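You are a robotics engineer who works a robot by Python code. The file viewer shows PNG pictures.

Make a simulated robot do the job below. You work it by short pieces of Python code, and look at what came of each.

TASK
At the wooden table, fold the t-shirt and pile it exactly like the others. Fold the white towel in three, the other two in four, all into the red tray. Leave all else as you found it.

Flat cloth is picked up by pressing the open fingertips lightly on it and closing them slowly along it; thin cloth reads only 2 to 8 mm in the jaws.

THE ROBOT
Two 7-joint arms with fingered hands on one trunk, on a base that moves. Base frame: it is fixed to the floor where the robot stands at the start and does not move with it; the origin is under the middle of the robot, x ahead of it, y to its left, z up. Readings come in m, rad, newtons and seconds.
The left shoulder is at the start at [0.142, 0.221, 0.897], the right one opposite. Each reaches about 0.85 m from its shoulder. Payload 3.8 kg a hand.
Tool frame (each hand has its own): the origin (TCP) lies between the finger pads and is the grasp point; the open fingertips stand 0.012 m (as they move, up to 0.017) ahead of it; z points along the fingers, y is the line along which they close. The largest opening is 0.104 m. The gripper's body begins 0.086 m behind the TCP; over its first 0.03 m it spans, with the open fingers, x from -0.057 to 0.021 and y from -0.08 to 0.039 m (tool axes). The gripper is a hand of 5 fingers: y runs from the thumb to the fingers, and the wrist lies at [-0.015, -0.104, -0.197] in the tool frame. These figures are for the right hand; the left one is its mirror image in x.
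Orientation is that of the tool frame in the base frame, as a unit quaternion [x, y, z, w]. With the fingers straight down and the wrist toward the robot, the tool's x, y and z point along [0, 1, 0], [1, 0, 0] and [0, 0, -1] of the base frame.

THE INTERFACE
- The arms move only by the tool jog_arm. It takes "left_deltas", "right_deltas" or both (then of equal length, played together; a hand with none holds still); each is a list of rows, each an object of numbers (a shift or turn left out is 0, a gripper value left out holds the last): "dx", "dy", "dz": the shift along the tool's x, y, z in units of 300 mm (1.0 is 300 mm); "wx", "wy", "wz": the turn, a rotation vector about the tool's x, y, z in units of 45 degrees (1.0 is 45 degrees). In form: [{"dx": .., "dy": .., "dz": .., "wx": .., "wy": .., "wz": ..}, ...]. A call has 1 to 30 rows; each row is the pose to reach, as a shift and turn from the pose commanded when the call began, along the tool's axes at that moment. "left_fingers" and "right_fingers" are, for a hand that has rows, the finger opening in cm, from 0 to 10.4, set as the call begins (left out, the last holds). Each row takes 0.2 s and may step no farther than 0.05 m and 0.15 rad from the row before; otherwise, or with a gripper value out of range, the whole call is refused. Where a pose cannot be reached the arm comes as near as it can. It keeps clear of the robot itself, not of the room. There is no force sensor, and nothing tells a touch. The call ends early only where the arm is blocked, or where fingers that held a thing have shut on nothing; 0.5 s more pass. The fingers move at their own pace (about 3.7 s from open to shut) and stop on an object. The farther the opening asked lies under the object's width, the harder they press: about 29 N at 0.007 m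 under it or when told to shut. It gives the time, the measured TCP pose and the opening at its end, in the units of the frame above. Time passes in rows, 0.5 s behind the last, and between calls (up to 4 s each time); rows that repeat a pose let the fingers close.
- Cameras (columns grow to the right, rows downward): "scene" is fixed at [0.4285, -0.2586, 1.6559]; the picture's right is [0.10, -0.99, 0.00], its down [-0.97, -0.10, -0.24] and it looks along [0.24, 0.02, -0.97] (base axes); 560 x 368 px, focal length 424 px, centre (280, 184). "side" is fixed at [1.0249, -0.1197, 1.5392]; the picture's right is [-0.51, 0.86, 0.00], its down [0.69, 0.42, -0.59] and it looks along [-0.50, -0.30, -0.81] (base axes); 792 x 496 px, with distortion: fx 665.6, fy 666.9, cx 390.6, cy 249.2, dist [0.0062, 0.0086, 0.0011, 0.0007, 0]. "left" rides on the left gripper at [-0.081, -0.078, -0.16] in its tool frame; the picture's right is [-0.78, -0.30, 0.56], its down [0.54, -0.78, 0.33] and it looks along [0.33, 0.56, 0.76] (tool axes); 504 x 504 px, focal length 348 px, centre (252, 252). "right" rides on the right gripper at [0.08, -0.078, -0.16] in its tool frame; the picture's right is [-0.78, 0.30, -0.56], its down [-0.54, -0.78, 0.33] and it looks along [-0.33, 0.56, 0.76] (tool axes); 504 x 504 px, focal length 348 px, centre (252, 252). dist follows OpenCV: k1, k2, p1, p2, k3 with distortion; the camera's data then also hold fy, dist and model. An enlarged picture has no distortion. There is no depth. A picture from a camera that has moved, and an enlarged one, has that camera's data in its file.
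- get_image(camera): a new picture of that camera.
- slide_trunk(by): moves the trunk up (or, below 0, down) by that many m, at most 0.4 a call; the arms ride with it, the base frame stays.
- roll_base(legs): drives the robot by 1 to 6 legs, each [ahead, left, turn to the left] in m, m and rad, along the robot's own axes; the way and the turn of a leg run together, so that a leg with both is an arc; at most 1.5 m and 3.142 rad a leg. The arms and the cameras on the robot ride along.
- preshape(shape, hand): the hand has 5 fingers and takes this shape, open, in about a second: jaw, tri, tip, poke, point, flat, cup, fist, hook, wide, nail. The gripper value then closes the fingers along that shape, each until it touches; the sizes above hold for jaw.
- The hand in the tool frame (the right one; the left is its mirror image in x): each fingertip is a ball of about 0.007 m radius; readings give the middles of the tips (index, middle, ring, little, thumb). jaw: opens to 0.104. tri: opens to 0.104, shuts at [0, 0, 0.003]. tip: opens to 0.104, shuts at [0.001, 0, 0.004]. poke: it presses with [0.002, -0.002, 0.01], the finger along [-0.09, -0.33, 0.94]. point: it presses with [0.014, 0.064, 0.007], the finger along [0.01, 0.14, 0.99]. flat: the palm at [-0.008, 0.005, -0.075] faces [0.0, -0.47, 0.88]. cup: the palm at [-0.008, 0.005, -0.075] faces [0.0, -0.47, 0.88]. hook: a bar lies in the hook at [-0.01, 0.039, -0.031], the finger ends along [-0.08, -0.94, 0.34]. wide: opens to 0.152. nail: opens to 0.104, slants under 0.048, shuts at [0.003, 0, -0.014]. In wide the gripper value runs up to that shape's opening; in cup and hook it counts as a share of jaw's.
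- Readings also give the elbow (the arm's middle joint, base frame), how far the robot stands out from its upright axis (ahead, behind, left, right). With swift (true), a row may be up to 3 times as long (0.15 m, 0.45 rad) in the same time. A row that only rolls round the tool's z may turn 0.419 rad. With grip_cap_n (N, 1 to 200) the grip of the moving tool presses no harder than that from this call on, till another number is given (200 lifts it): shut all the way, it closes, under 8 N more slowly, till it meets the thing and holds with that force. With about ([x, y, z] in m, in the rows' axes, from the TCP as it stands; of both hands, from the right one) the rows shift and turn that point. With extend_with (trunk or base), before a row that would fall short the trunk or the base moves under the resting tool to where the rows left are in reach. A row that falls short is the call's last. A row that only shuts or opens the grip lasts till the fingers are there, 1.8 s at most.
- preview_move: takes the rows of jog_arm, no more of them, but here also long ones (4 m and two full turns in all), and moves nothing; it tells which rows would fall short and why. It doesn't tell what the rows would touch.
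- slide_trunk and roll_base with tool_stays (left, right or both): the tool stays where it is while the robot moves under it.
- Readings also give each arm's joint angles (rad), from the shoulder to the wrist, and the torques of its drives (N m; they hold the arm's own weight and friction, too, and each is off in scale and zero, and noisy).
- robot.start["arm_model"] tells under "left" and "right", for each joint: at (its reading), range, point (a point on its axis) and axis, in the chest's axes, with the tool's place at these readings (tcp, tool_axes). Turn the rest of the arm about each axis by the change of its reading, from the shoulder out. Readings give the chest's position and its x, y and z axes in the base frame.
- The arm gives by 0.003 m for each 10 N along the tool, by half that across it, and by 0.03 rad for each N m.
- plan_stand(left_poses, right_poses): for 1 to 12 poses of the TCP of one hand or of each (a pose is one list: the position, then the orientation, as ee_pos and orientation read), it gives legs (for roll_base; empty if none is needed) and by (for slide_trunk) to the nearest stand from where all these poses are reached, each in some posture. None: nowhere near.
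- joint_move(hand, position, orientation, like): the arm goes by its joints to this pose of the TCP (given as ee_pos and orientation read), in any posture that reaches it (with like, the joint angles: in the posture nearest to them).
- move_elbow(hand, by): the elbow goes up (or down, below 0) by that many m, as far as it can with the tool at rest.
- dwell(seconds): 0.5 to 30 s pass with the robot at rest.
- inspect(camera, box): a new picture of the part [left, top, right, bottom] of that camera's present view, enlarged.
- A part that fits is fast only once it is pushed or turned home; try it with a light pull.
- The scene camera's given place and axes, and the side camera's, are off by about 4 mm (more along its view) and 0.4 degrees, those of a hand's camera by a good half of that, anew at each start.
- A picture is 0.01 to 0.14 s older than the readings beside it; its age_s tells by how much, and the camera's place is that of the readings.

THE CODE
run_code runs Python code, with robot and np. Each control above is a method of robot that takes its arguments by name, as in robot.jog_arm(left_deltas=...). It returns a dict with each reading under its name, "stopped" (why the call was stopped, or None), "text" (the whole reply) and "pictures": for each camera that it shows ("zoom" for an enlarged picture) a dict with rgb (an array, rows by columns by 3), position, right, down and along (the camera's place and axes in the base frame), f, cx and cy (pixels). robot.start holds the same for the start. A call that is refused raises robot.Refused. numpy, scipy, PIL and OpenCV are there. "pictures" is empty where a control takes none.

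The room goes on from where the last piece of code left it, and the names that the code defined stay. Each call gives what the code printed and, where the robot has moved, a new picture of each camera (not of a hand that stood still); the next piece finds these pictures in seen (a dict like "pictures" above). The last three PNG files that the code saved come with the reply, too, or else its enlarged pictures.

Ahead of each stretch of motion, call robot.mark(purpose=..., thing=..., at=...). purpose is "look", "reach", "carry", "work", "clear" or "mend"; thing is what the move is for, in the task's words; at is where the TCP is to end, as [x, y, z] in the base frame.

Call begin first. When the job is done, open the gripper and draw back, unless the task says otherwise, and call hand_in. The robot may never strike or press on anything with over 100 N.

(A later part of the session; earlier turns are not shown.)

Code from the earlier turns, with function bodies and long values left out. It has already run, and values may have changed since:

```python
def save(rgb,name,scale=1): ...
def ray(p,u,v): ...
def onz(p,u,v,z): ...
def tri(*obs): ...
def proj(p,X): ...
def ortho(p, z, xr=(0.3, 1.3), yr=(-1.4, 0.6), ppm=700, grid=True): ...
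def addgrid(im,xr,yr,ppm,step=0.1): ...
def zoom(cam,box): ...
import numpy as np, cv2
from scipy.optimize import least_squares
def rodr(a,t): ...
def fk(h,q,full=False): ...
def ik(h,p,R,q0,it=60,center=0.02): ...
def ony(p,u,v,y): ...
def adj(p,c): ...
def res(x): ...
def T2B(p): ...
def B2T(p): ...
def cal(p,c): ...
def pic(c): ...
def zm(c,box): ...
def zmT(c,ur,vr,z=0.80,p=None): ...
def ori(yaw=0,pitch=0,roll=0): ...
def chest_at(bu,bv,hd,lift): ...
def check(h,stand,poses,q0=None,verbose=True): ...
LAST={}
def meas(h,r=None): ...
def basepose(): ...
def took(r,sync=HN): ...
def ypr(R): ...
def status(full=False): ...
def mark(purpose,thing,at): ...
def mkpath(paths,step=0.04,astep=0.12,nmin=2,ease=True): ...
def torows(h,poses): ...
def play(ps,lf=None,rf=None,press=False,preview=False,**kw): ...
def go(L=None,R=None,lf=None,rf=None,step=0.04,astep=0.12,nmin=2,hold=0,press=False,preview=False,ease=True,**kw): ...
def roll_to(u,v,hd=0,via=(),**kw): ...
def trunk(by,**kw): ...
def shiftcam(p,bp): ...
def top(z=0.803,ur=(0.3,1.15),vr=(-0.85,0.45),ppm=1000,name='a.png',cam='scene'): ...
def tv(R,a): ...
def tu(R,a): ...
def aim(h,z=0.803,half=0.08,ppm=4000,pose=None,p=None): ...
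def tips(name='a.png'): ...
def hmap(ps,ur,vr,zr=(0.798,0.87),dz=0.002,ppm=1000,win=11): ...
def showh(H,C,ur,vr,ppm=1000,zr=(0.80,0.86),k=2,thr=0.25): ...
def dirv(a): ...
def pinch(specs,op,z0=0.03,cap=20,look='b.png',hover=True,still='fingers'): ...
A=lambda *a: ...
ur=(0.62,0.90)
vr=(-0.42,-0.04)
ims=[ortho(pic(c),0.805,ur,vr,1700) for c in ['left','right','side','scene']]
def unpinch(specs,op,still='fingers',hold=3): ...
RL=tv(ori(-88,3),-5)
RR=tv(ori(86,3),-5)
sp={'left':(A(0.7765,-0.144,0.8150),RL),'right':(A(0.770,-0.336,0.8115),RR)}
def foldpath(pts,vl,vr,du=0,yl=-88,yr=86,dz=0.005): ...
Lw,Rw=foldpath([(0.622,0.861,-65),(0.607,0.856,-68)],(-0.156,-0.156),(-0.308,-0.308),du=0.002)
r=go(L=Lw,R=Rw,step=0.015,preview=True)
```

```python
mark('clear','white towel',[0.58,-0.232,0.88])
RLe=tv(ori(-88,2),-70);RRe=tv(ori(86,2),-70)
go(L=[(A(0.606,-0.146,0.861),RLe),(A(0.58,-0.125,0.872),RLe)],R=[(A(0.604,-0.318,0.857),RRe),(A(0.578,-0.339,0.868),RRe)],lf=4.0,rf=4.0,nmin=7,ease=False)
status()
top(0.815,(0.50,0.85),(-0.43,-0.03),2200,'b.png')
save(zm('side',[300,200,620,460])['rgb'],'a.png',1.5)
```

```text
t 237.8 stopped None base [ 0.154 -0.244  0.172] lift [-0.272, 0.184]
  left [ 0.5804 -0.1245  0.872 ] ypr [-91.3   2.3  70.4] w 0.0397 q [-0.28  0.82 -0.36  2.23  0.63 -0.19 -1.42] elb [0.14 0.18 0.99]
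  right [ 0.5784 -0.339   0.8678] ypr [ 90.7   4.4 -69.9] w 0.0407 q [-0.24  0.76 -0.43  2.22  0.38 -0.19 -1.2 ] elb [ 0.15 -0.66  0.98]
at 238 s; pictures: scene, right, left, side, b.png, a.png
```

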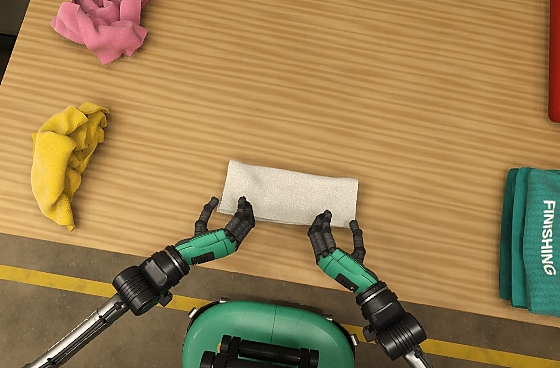

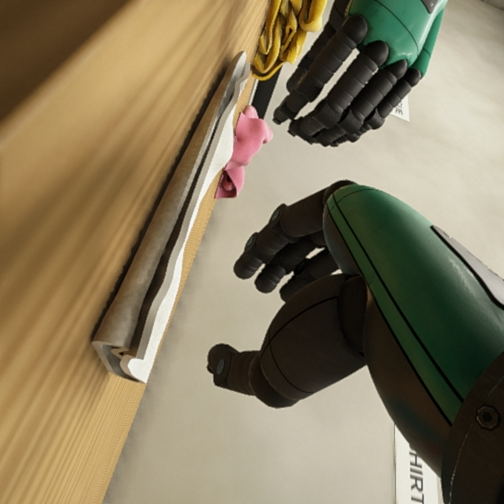

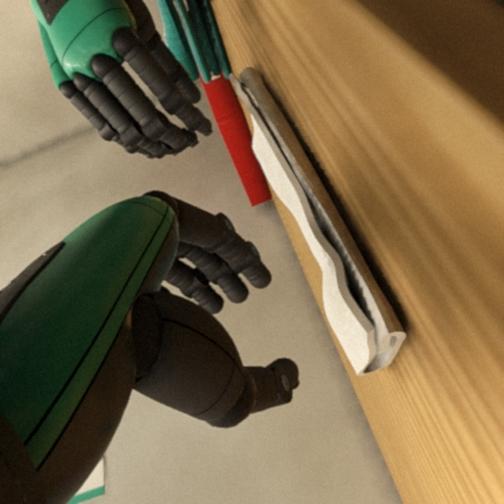

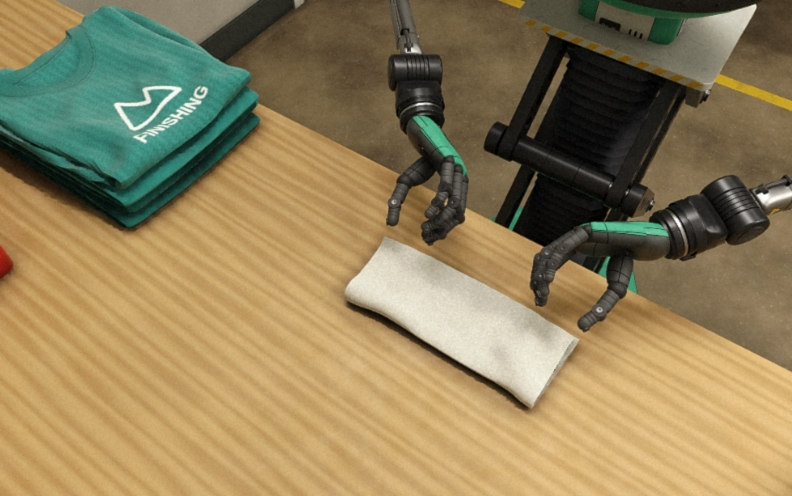

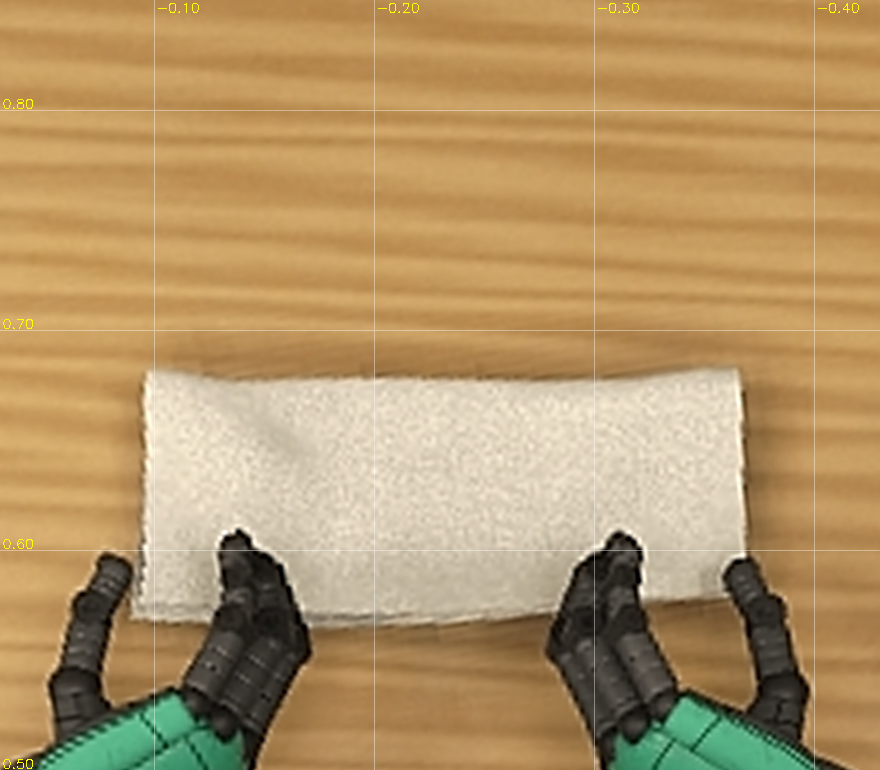

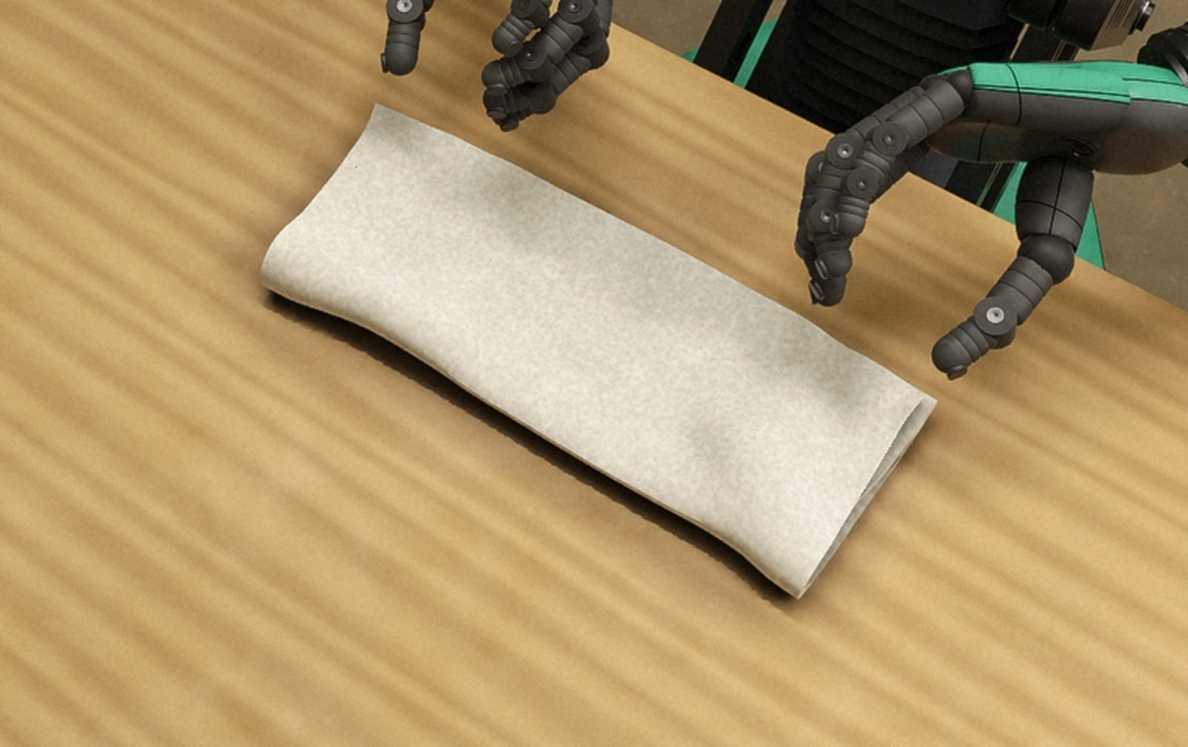

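```python
z1=zm('right',[340,380,464,504]);z2=zm('left',[20,400,124,504]);z3=zm('right',[360,70,440,150])
save(np.hstack([z1['rgb'],z2['rgb'],z3['rgb']]),'a.png',1)
pr_=pic('right');pl_=pic('left')
def onu(p,a,b,u):
    o,d=ray(p,a,b);return o+d*(u-o[0])/d[0]
print(onu(pr_,415,470,1.26),onu(pl_,85,485,1.26),onu(pr_,400,110,1.26))
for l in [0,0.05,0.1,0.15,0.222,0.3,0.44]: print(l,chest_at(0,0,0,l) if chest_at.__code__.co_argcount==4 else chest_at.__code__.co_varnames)
```

```text
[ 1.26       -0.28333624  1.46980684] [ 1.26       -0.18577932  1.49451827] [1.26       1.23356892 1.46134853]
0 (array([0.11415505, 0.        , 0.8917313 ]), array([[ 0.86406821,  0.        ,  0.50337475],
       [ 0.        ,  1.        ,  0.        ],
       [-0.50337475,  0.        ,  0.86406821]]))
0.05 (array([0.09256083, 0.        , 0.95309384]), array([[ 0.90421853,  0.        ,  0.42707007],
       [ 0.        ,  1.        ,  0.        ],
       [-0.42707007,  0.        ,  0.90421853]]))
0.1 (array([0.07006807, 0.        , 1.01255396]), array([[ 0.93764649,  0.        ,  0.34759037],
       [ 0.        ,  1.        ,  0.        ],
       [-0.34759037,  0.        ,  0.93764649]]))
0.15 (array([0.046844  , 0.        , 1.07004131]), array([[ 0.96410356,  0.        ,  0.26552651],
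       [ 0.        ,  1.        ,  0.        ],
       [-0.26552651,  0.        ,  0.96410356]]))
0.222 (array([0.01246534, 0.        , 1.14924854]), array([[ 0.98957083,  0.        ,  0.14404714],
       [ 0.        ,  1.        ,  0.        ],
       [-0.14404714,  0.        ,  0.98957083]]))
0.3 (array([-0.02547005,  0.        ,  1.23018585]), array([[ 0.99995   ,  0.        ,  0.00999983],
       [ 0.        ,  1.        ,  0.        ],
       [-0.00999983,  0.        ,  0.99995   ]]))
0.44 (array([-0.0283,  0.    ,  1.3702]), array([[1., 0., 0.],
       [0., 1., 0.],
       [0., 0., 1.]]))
at 238 s; pictures: a.png
```

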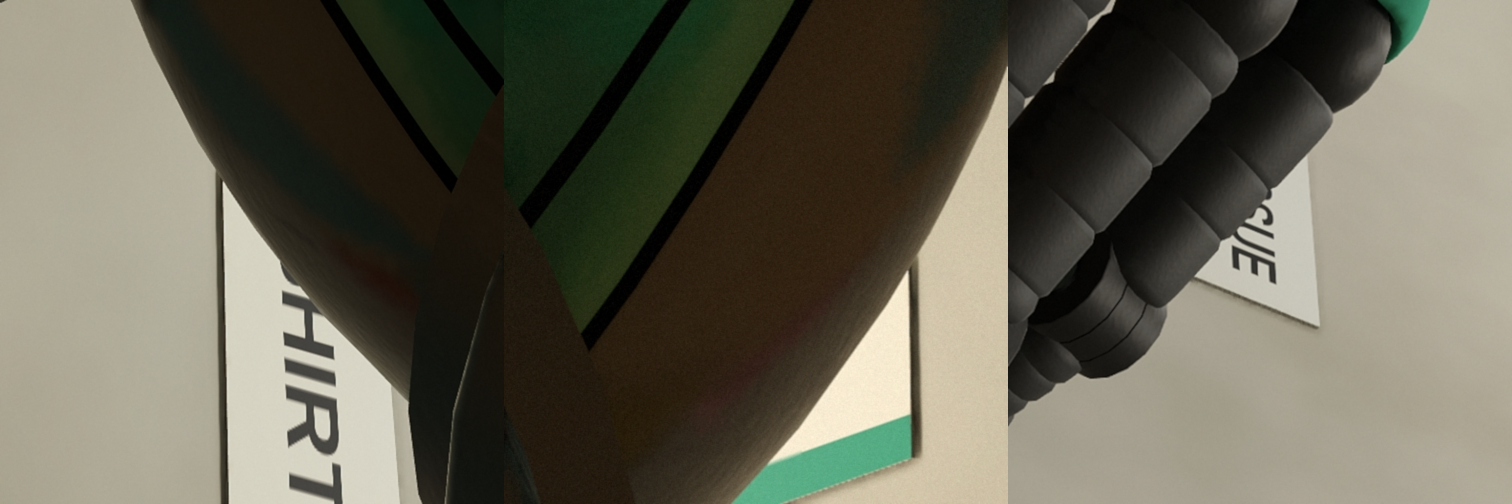

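```python
mark('reach','white towel',[0.606,-0.235,0.82])
RL=tv(ori(-90,5),-6);RR=tv(ori(90,5),-6)
Lw=[(A(0.595,-0.125,0.87),tv(ori(-89,4),-35)),(A(0.603,-0.1255,0.85),RL)];Rw=[(A(0.60,-0.342,0.866),tv(ori(88,4),-35)),(A(0.609,-0.3435,0.846),RR)]
go(L=Lw,R=Rw,lf=5,rf=5,step=0.03,astep=0.13);status()
save(np.hstack([aim('left',0.81),aim('right',0.81)]),'a.png')
```

```text
t 240.3 stopped None base [ 0.154 -0.244  0.172] lift [-0.272, 0.184]
  left [ 0.6024 -0.1261  0.8494] ypr [-90.3   5.5   5.8] w 0.0483 q [ 0.51  0.67 -0.53  1.78  1.38 -1.31 -1.08] elb [0.31 0.15 0.99]
  right [ 0.6091 -0.3427  0.8462] ypr [90.7  4.8 -5.9] w 0.0489 q [ 0.59  0.68 -0.64  1.75  1.39 -1.25 -1.04] elb [ 0.33 -0.64  1.  ]
at 240 s; pictures: scene, right, left, side, a.png
```

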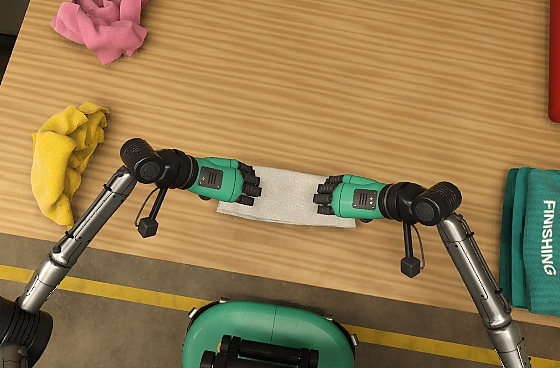

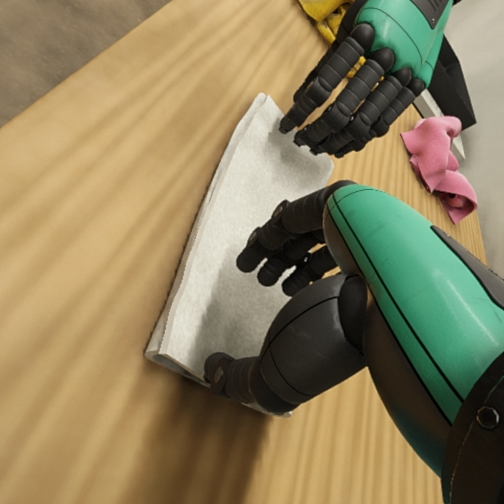

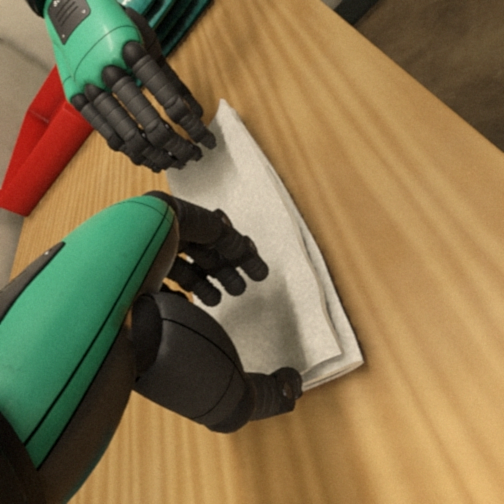

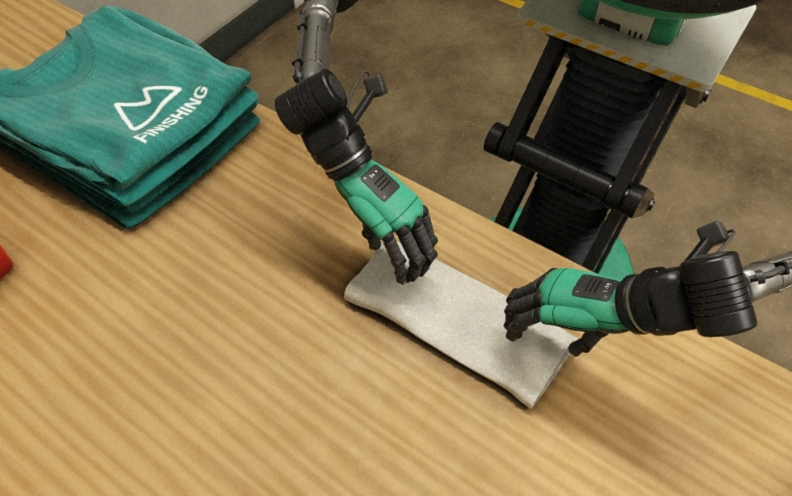

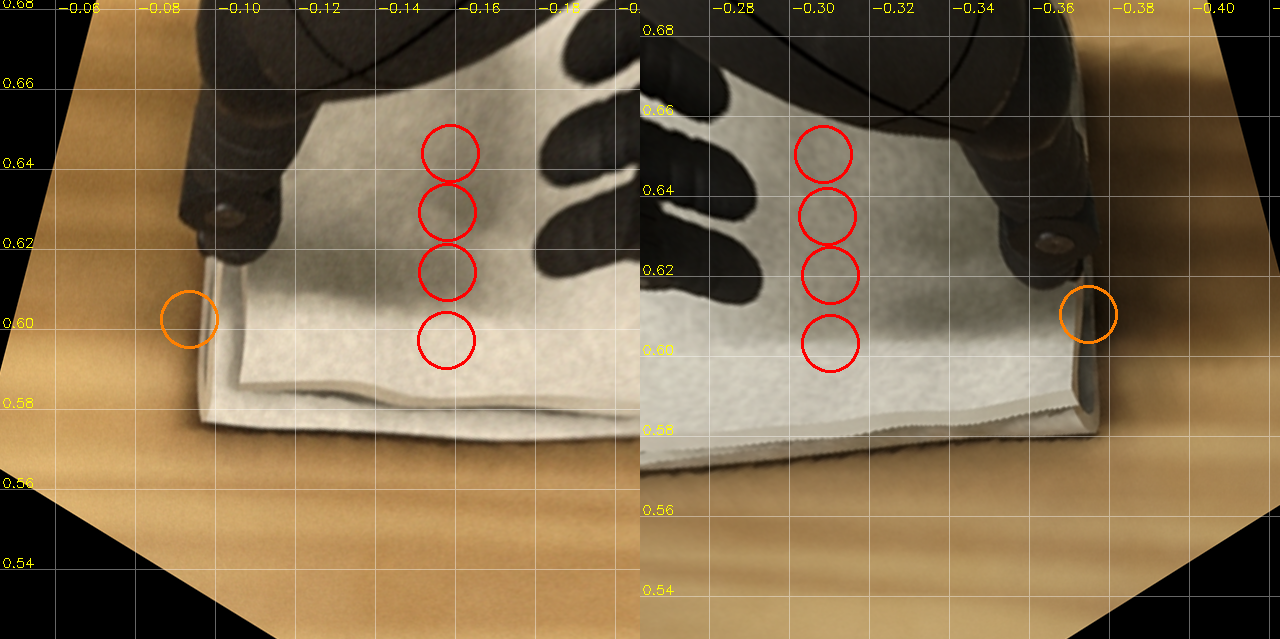

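```python
sp={'left':(A(0.606,-0.123,0.817),RL),'right':(A(0.613,-0.350,0.8125),RR)}
pinch(sp,5.0,hover=False)
status(True);tips('a.png')
```

```text
off left [-0.0003  0.      0.0041] 0.007
  off right [-0.0005  0.0006  0.0039] 0.012
  off left [-0.0001  0.0006  0.0059] 0.01
  off right [-0.0009  0.0007  0.006 ] 0.012
left w 0.0061 tips y [0.0115, 0.0092, 0.0056, 0.007, -0.0124]
right w 0.0073 tips y [0.0104, 0.0108, 0.006, 0.0051, -0.0158]
t 243.9 stopped None base [ 0.154 -0.244  0.172] lift [-0.272, 0.184]
  left [ 0.6057 -0.1449  0.8229] ypr [-90.9   5.1   6.5] w 0.0061 q [ 0.51  0.62 -0.58  1.72  1.32 -1.26 -1.11] elb [0.31 0.13 0.98]
    tips [[-0.0059, 0.0115, 0.0046], [0.0113, 0.0092, 0.004], [0.028, 0.0056, -0.0007], [0.0428, 0.007, -0.0112], [0.0013, -0.0124, 0.0032]] tq [8.04, 2.09, 4.01, 2.42, -0.27, -0.27, 0.15]
  right [ 0.6119 -0.3268  0.8185] ypr [90.4  5.4 -6.5] w 0.0073 q [ 0.57  0.63 -0.68  1.69  1.35 -1.19 -1.08] elb [ 0.33 -0.62  0.99]
    tips [[0.006, 0.0104, 0.0038], [-0.0113, 0.0108, 0.0042], [-0.0281, 0.006, 0.0016], [-0.0435, 0.0051, -0.0119], [-0.001, -0.0158, 0.0035]] tq [6.22, 3.1, 2.42, 1.42, -0.74, -0.07, -0.15]
at 244 s; pictures: scene, right, left, side, b.png, a.png
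```

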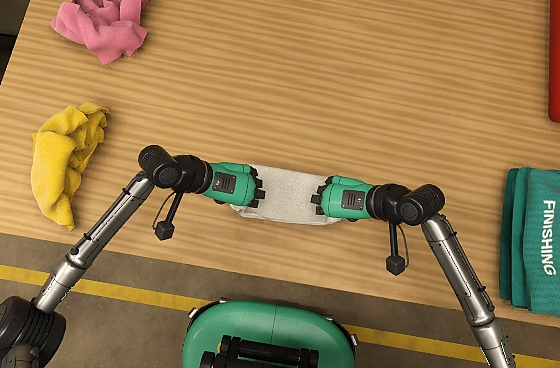

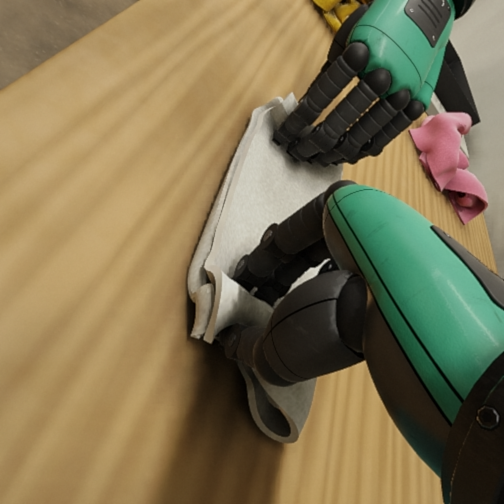

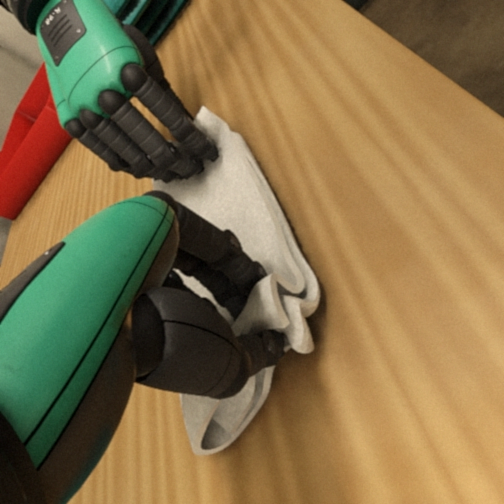

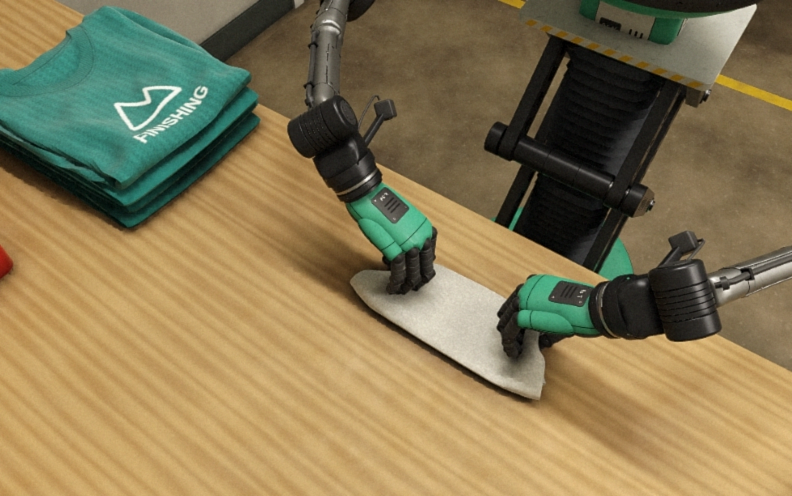

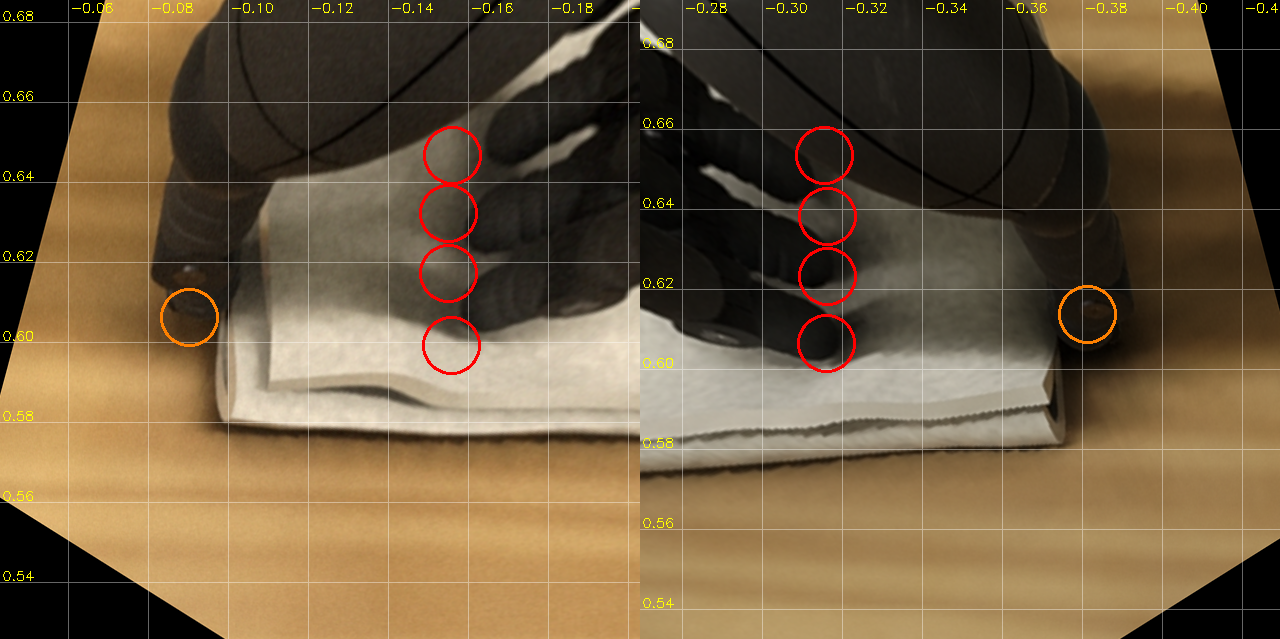

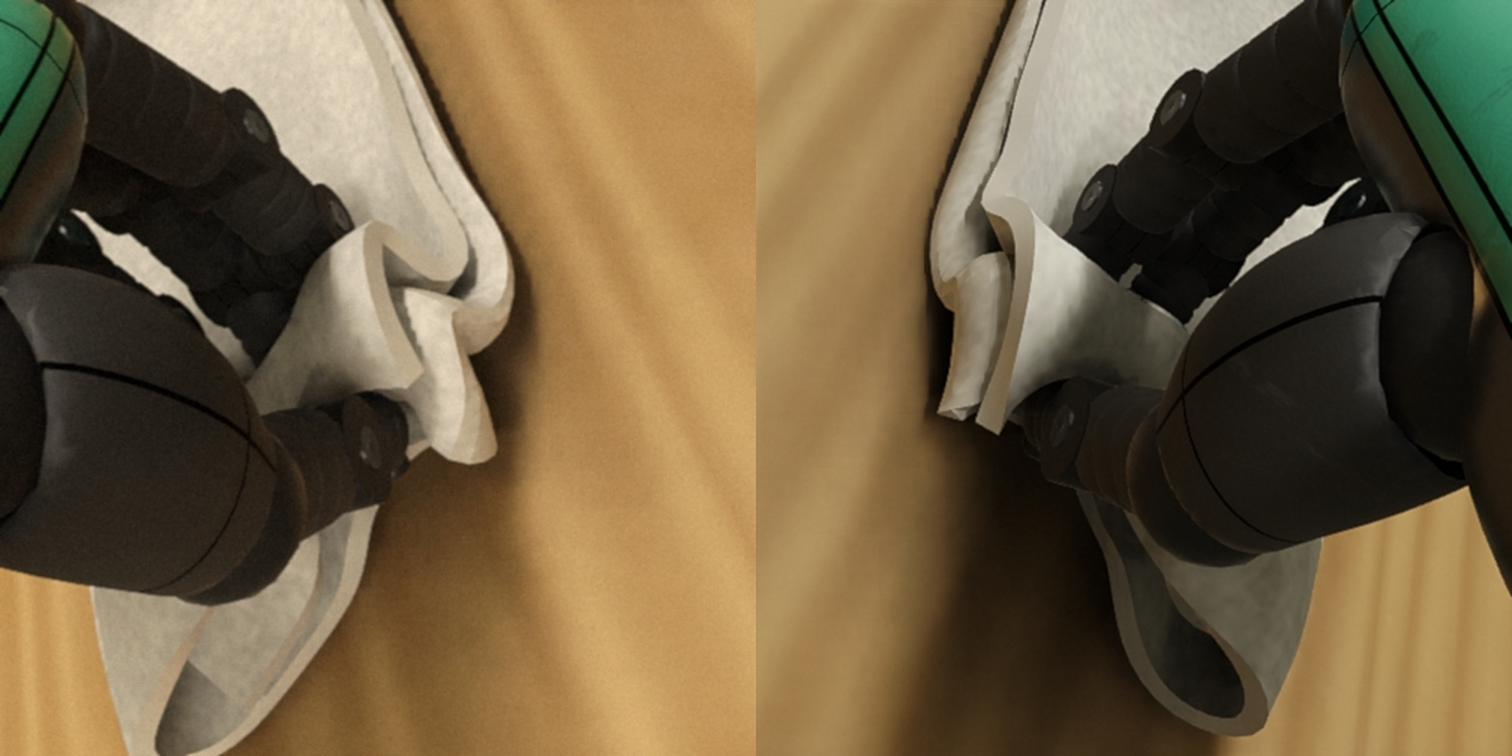

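```python
mark('carry','white towel',[0.66,-0.24,1.02])
Lw=[(A(0.607,-0.144,0.85),tv(ori(-90,3),-10)),(A(0.66,-0.150,1.02),tv(ori(-90,0),-30))]
Rw=[(A(0.612,-0.328,0.846),tv(ori(90,3),-10)),(A(0.662,-0.336,1.016),tv(ori(90,0),-30))]
go(L=Lw,R=Rw,step=0.03);status(True)
print(LAST['stands out'],LAST['chest position'])
sd=pic('side');save(zm('side',[480,0,792,260])['rgb'],'a.png',1.5)
tips('b.png')
```

```text
t 246.4 stopped None base [ 0.154 -0.244  0.172] lift [-0.272, 0.184]
  left [ 0.6602 -0.1505  1.0208] ypr [-90.3  -0.1  30. ] w 0.0053 q [ 0.8   0.65 -0.52  2.    1.17 -1.36 -0.9 ] elb [0.37 0.14 1.03]
    tips [[-0.0059, 0.0115, 0.0046], [0.0112, 0.0114, 0.0041], [0.0282, 0.007, 0.0014], [0.0428, 0.007, -0.0112], [0.0016, -0.0107, 0.0025]] tq [13.66, 1.03, 7.96, 2.59, -0.15, 0.54, 0.17]
  right [ 0.6612 -0.3364  1.0168] ypr [ 90.   -0.  -30.2] w 0.0046 q [ 0.82  0.71 -0.57  2.01  1.2  -1.3  -0.88] elb [ 0.37 -0.64  1.04]
    tips [[0.0047, 0.0104, 0.0042], [-0.0113, 0.0108, 0.0042], [-0.0284, 0.0051, 0.0014], [-0.0435, 0.0051, -0.0119], [-0.0022, -0.0128, 0.0027]] tq [10.37, 2.51, 5.23, 2.9, -0.21, 0.34, 0.0]
[0.55, 0.39, 0.46, 0.48] [0.1394, -0.2517, 1.2]
at 247 s; pictures: scene, right, left, side, a.png, b.png
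```

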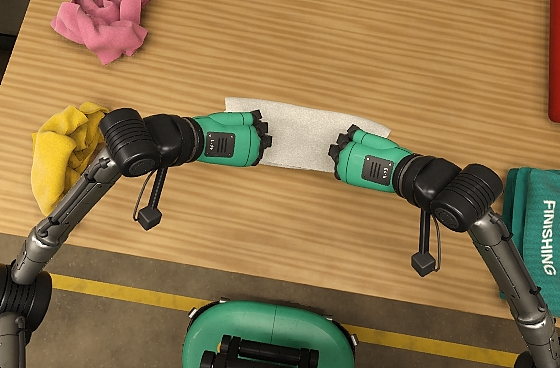

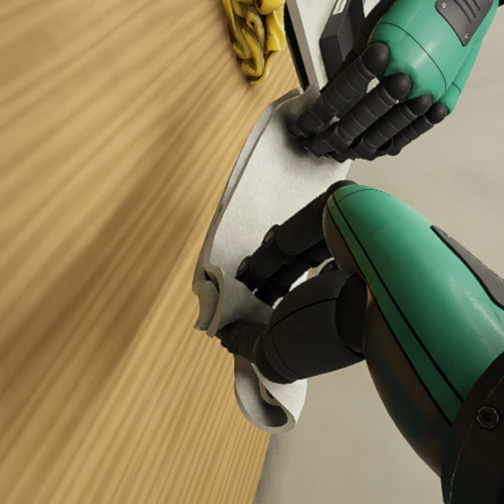

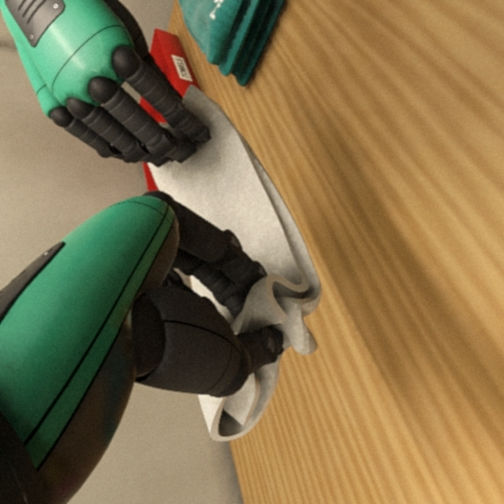

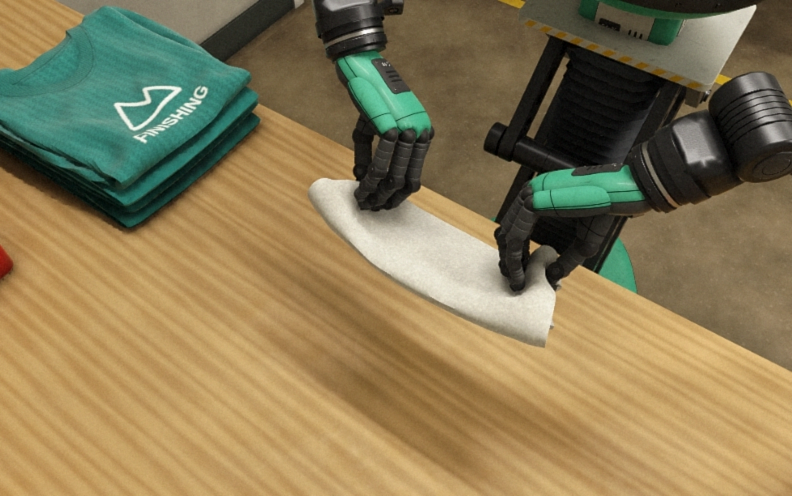

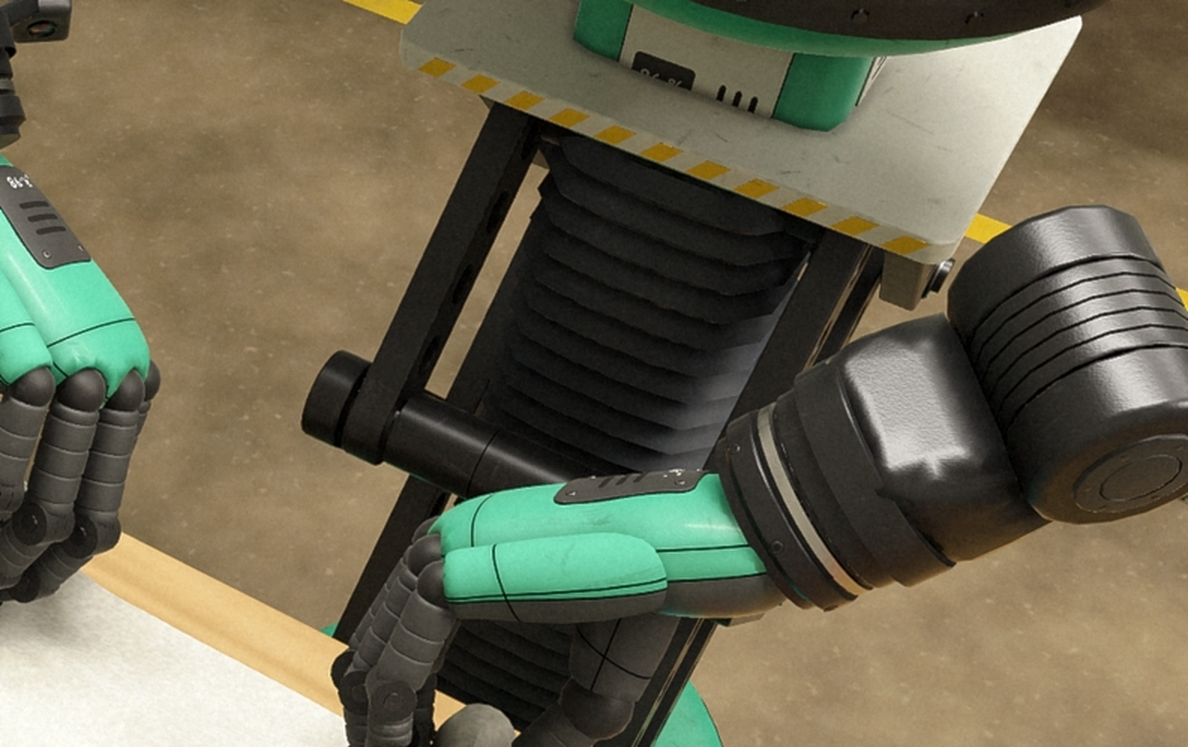

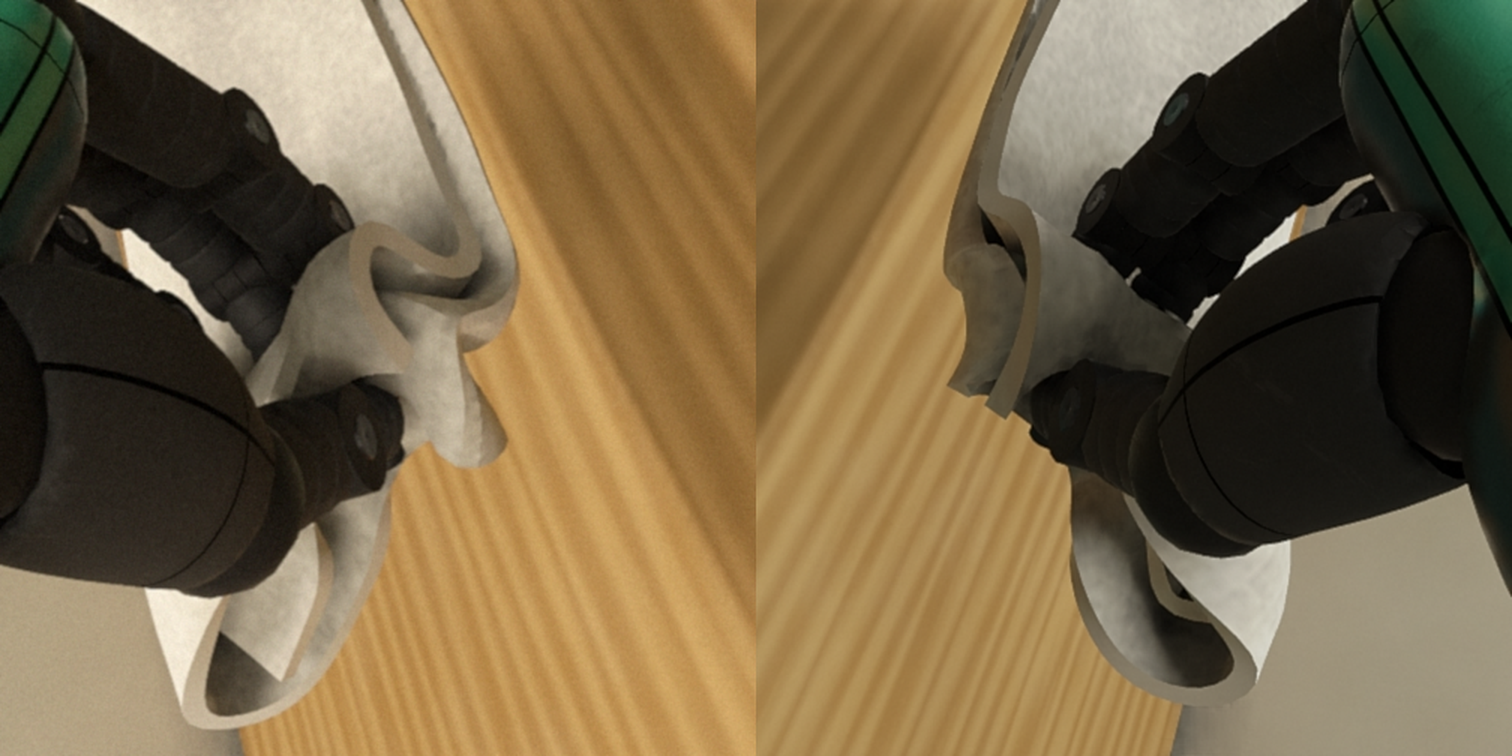

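```python
def sym(p,a,b,vc):
    def f(x):
        u,z,w=x
        A1=proj(p,[u,vc+w,z]);B1=proj(p,[u,vc-w,z])
        return [A1[0]-a[0],A1[1]-a[1],B1[0]-b[0],B1[1]-b[1]]
    s=least_squares(f,[0.3,0.7,0.12]);return s.x.round(3),np.round(s.fun,1)
print('knee',sym(sd,(645,209),(490,139),-0.244))
print('plat',sym(sd,(722,93),(520,22),-0.244))
for lift in [0.272,0.222,0.19,0.16]:
    for u in [1.0,1.03,1.05]:
        print(lift,end=' ');check('left',(0.27,-0.99,0,lift),[(A(u,-0.897,0.85),tv(ori(-90,0),-40))],q0=LAST['left_joint angles'])
```

```text
knee (array([0.238, 0.718, 0.14 ]), array([ 0., -0., -0.,  0.]))
plat (array([0.144, 0.893, 0.161]), array([-0.8,  2.1,  0.9, -2.3]))
0.272 left [ 1.   -0.9   0.85] err 0.000 0.00 q [ 1.12  0.1  -0.62  0.46  1.35 -0.82 -2.  ] margin 0.43 j4 elbow [ 0.56 -0.76  1.08]
0.272 left [ 1.03 -0.9   0.85] err 0.019 0.03 q [ 1.23  0.03 -0.63  0.23  1.45 -0.78 -2.15] margin 0.19 j4 elbow [ 0.58 -0.78  1.11]
0.272 left [ 1.05 -0.9   0.85] err 0.036 0.04 q [ 1.22  0.05 -0.77  0.26  1.57 -0.74 -2.13] margin 0.22 j4 elbow [ 0.58 -0.78  1.1 ]
0.222 left [ 1.   -0.9   0.85] err 0.000 0.00 q [ 1.08  0.27 -0.63  0.95  1.19 -0.93 -1.65] margin 0.67 j2 elbow [ 0.57 -0.71  0.99]
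0.222 left [ 1.03 -0.9   0.85] err 0.000 0.00 q [ 1.23  0.16 -0.62  0.63  1.27 -0.91 -1.83] margin 0.56 j2 elbow [ 0.59 -0.74  1.03]
0.222 left [ 1.05 -0.9   0.85] err 0.004 0.01 q [ 1.41  0.02 -0.56  0.19  1.35 -0.87 -2.09] margin 0.16 j4 elbow [ 0.61 -0.78  1.08]
0.19 left [ 1.   -0.9   0.85] err 0.000 0.00 q [ 1.12  0.33 -0.62  1.12  1.15 -1.01 -1.52] margin 0.73 j2 elbow [ 0.58 -0.69  0.96]
0.19 left [ 1.03 -0.9   0.85] err 0.000 0.00 q [ 1.23  0.24 -0.62  0.88  1.2  -0.98 -1.65] margin 0.64 j2 elbow [ 0.6  -0.72  0.98]
0.19 left [ 1.05 -0.9   0.85] err 0.000 0.00 q [ 1.33  0.17 -0.62  0.66  1.24 -0.96 -1.77] margin 0.57 j2 elbow [ 0.61 -0.74  1.  ]
0.16 left [ 1.   -0.9   0.85] err 0.000 0.00 q [ 1.18  0.37 -0.61  1.25  1.13 -1.07 -1.42] margin 0.77 j2 elbow [ 0.59 -0.68  0.92]
0.16 left [ 1.03 -0.9   0.85] err 0.000 0.00 q [ 1.27  0.3  -0.62  1.04  1.16 -1.05 -1.53] margin 0.70 j2 elbow [ 0.61 -0.7   0.94]
0.16 left [ 1.05 -0.9   0.85] err 0.000 0.00 q [ 1.35  0.24 -0.62  0.87  1.19 -1.03 -1.62] margin 0.64 j2 elbow [ 0.62 -0.72  0.96]
at 247 s; pictures: none, as the robot has not moved
```

```python
sc=pic('scene')
for z in [0.1,0.2,0.3]:
    print(z,[ (onz(sc,a,b,z)-A(0.154,-0.244,0)).round(3) for a,b in [(270,301),(184,355),(358,360),(215,302),(352,340)]])
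print(sym(sc,(222,300),(357,342),-0.244))
save(zm('scene',[150,260,400,368])['rgb'],'a.png',2)
```

```text
0.1 [array([0.238, 0.03 , 0.1  ]), array([0.014, 0.293, 0.1  ]), array([ 0.093, -0.302,  0.1  ]), array([0.204, 0.222, 0.1  ]), array([ 0.154, -0.274,  0.1  ])]
0.2 [array([0.241, 0.028, 0.2  ]), array([0.031, 0.275, 0.2  ]), array([ 0.105, -0.282,  0.2  ]), array([0.209, 0.208, 0.2  ]), array([ 0.163, -0.256,  0.2  ])]
0.3 [array([0.244, 0.026, 0.3  ]), array([0.049, 0.256, 0.3  ]), array([ 0.118, -0.263,  0.3  ]), array([0.214, 0.194, 0.3  ]), array([ 0.171, -0.238,  0.3  ])]
(array([0.429, 1.509, 0.024]), array([-1.6,  9.5,  1.6, -9.4]))
at 247 s; pictures: a.png
```

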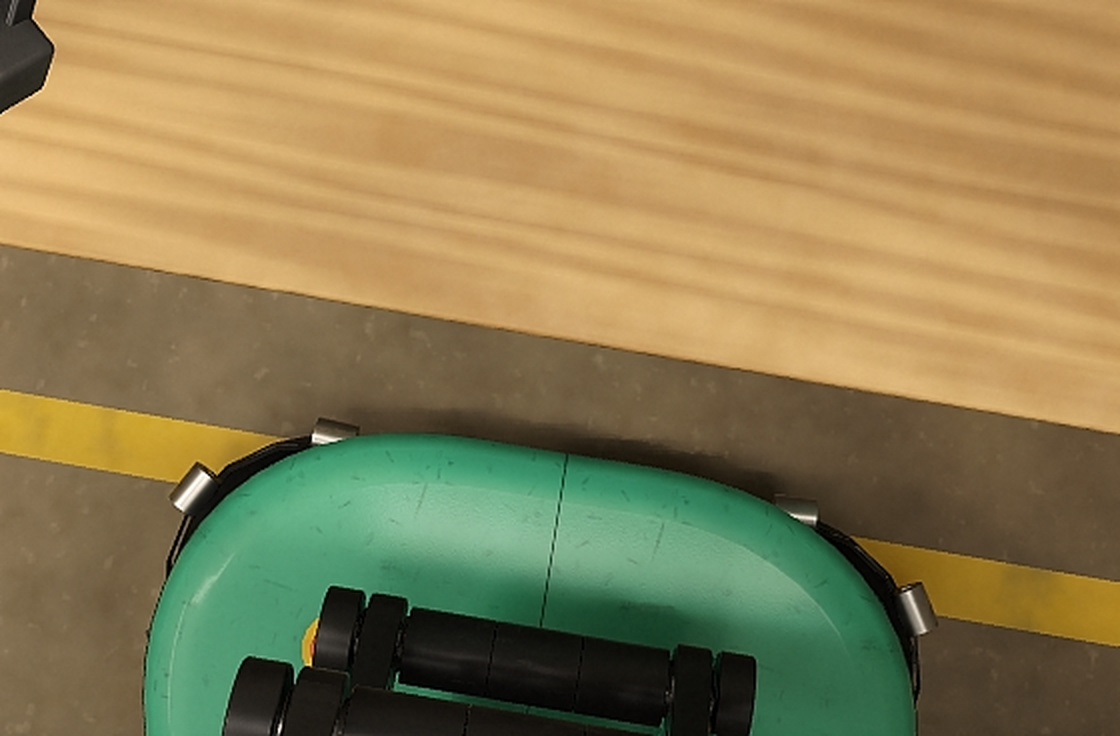

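```python
P=robot.start['pictures'];save(np.hstack([P['left']['rgb'],P['right']['rgb']]),'a.png',1.4)
print({k:(v['position'],v['along']) for k,v in P.items()})
print(robot.start['stands out'])
```

```text
{'scene': (array([ 0.4285, -0.2586,  1.6559]), array([ 0.2358,  0.0248, -0.9715])), 'right': (array([ 0.3001, -0.3687,  1.0938]), array([ 0.561 , -0.3308, -0.7589])), 'left': (array([ 0.5122, -0.1294,  1.1365]), array([ 0.5611,  0.3333, -0.7577])), 'side': (array([ 1.0249, -0.1197,  1.5392]), array([-0.5046, -0.3022, -0.8088]))}
[0.67, 0.32, 0.32, 0.51]
at 247 s; pictures: a.png
```

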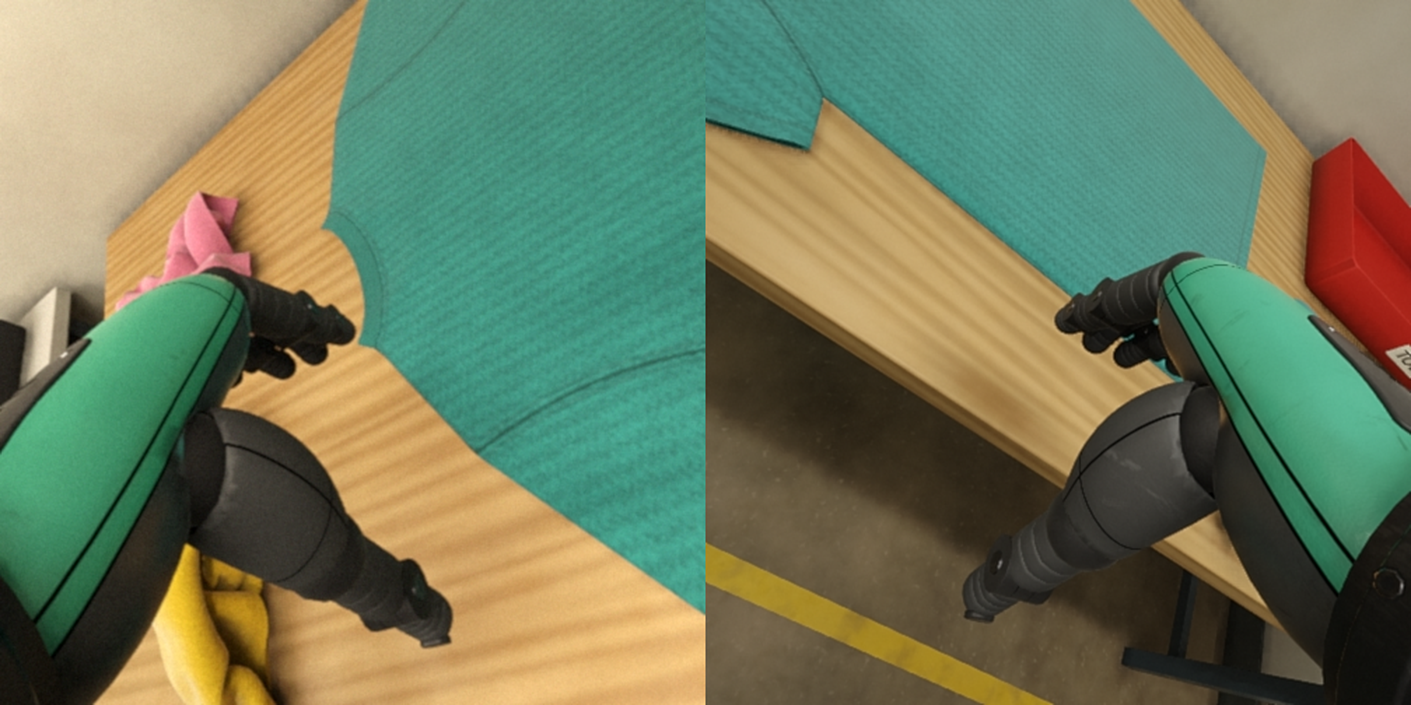

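```python
print(onz(cal('right',P['right']) if cal.__code__.co_argcount==2 else P['right'],300,469,0.03))
mark('carry','white towel',[0.79,-0.95,1.02])
roll_to(0.275,-0.945,0)
status()
ur=(0.82,1.27);vr=(-1.28,-0.70)
ims=[ortho(pic(c),z,ur,vr,1100) for z in [0.805,0.87] for c in ['left','right']]
save(np.vstack([np.hstack(ims[:2]),np.hstack(ims[2:])]),'a.png')
```

```text
Traceback (most recent call last):
  File "code111", line 1, in <module>
    print(onz(cal('right',P['right']) if cal.__code__.co_argcount==2 else P['right'],300,469,0.03))
              ~~~^^^^^^^^^^^^^^^^^^^^
TypeError: unhashable type: 'dict'
at 247 s; pictures: none, as the robot has not moved
```

```python
ft=onz(cal(P['right'],'right'),300,469,0.03);print(ft)
if ft[1]<-1.255:
    mark('carry','white towel',[0.79,-0.95,1.02])
    roll_to(0.275,-0.945,0)
    status()
    ur=(0.82,1.27);vr=(-1.28,-0.70)
    ims=[ortho(pic(c),z,ur,vr,1100) for z in [0.805,0.87] for c in ['left','right']]
    save(np.vstack([np.hstack(ims[:2]),np.hstack(ims[2:])]),'a.png')
```

```text
[ 0.5021107  -1.26882568  0.03      ]
t 251.5 stopped None base [ 0.276 -0.944  0.115] lift [-0.272, 0.185]
  left [ 0.783  -0.85    1.0198] ypr [-90.3  -0.1  29.9] w 0.0053 q [ 0.79  0.65 -0.52  2.    1.18 -1.36 -0.91] elb [ 0.49 -0.56  1.03]
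  right [ 0.7837 -1.036   1.0156] ypr [ 90.1  -0.1 -30.2] w 0.0046 q [ 0.82  0.71 -0.58  2.01  1.2  -1.3  -0.88] elb [ 0.49 -1.34  1.04]
at 251 s; pictures: scene, right, left, side, a.png
```

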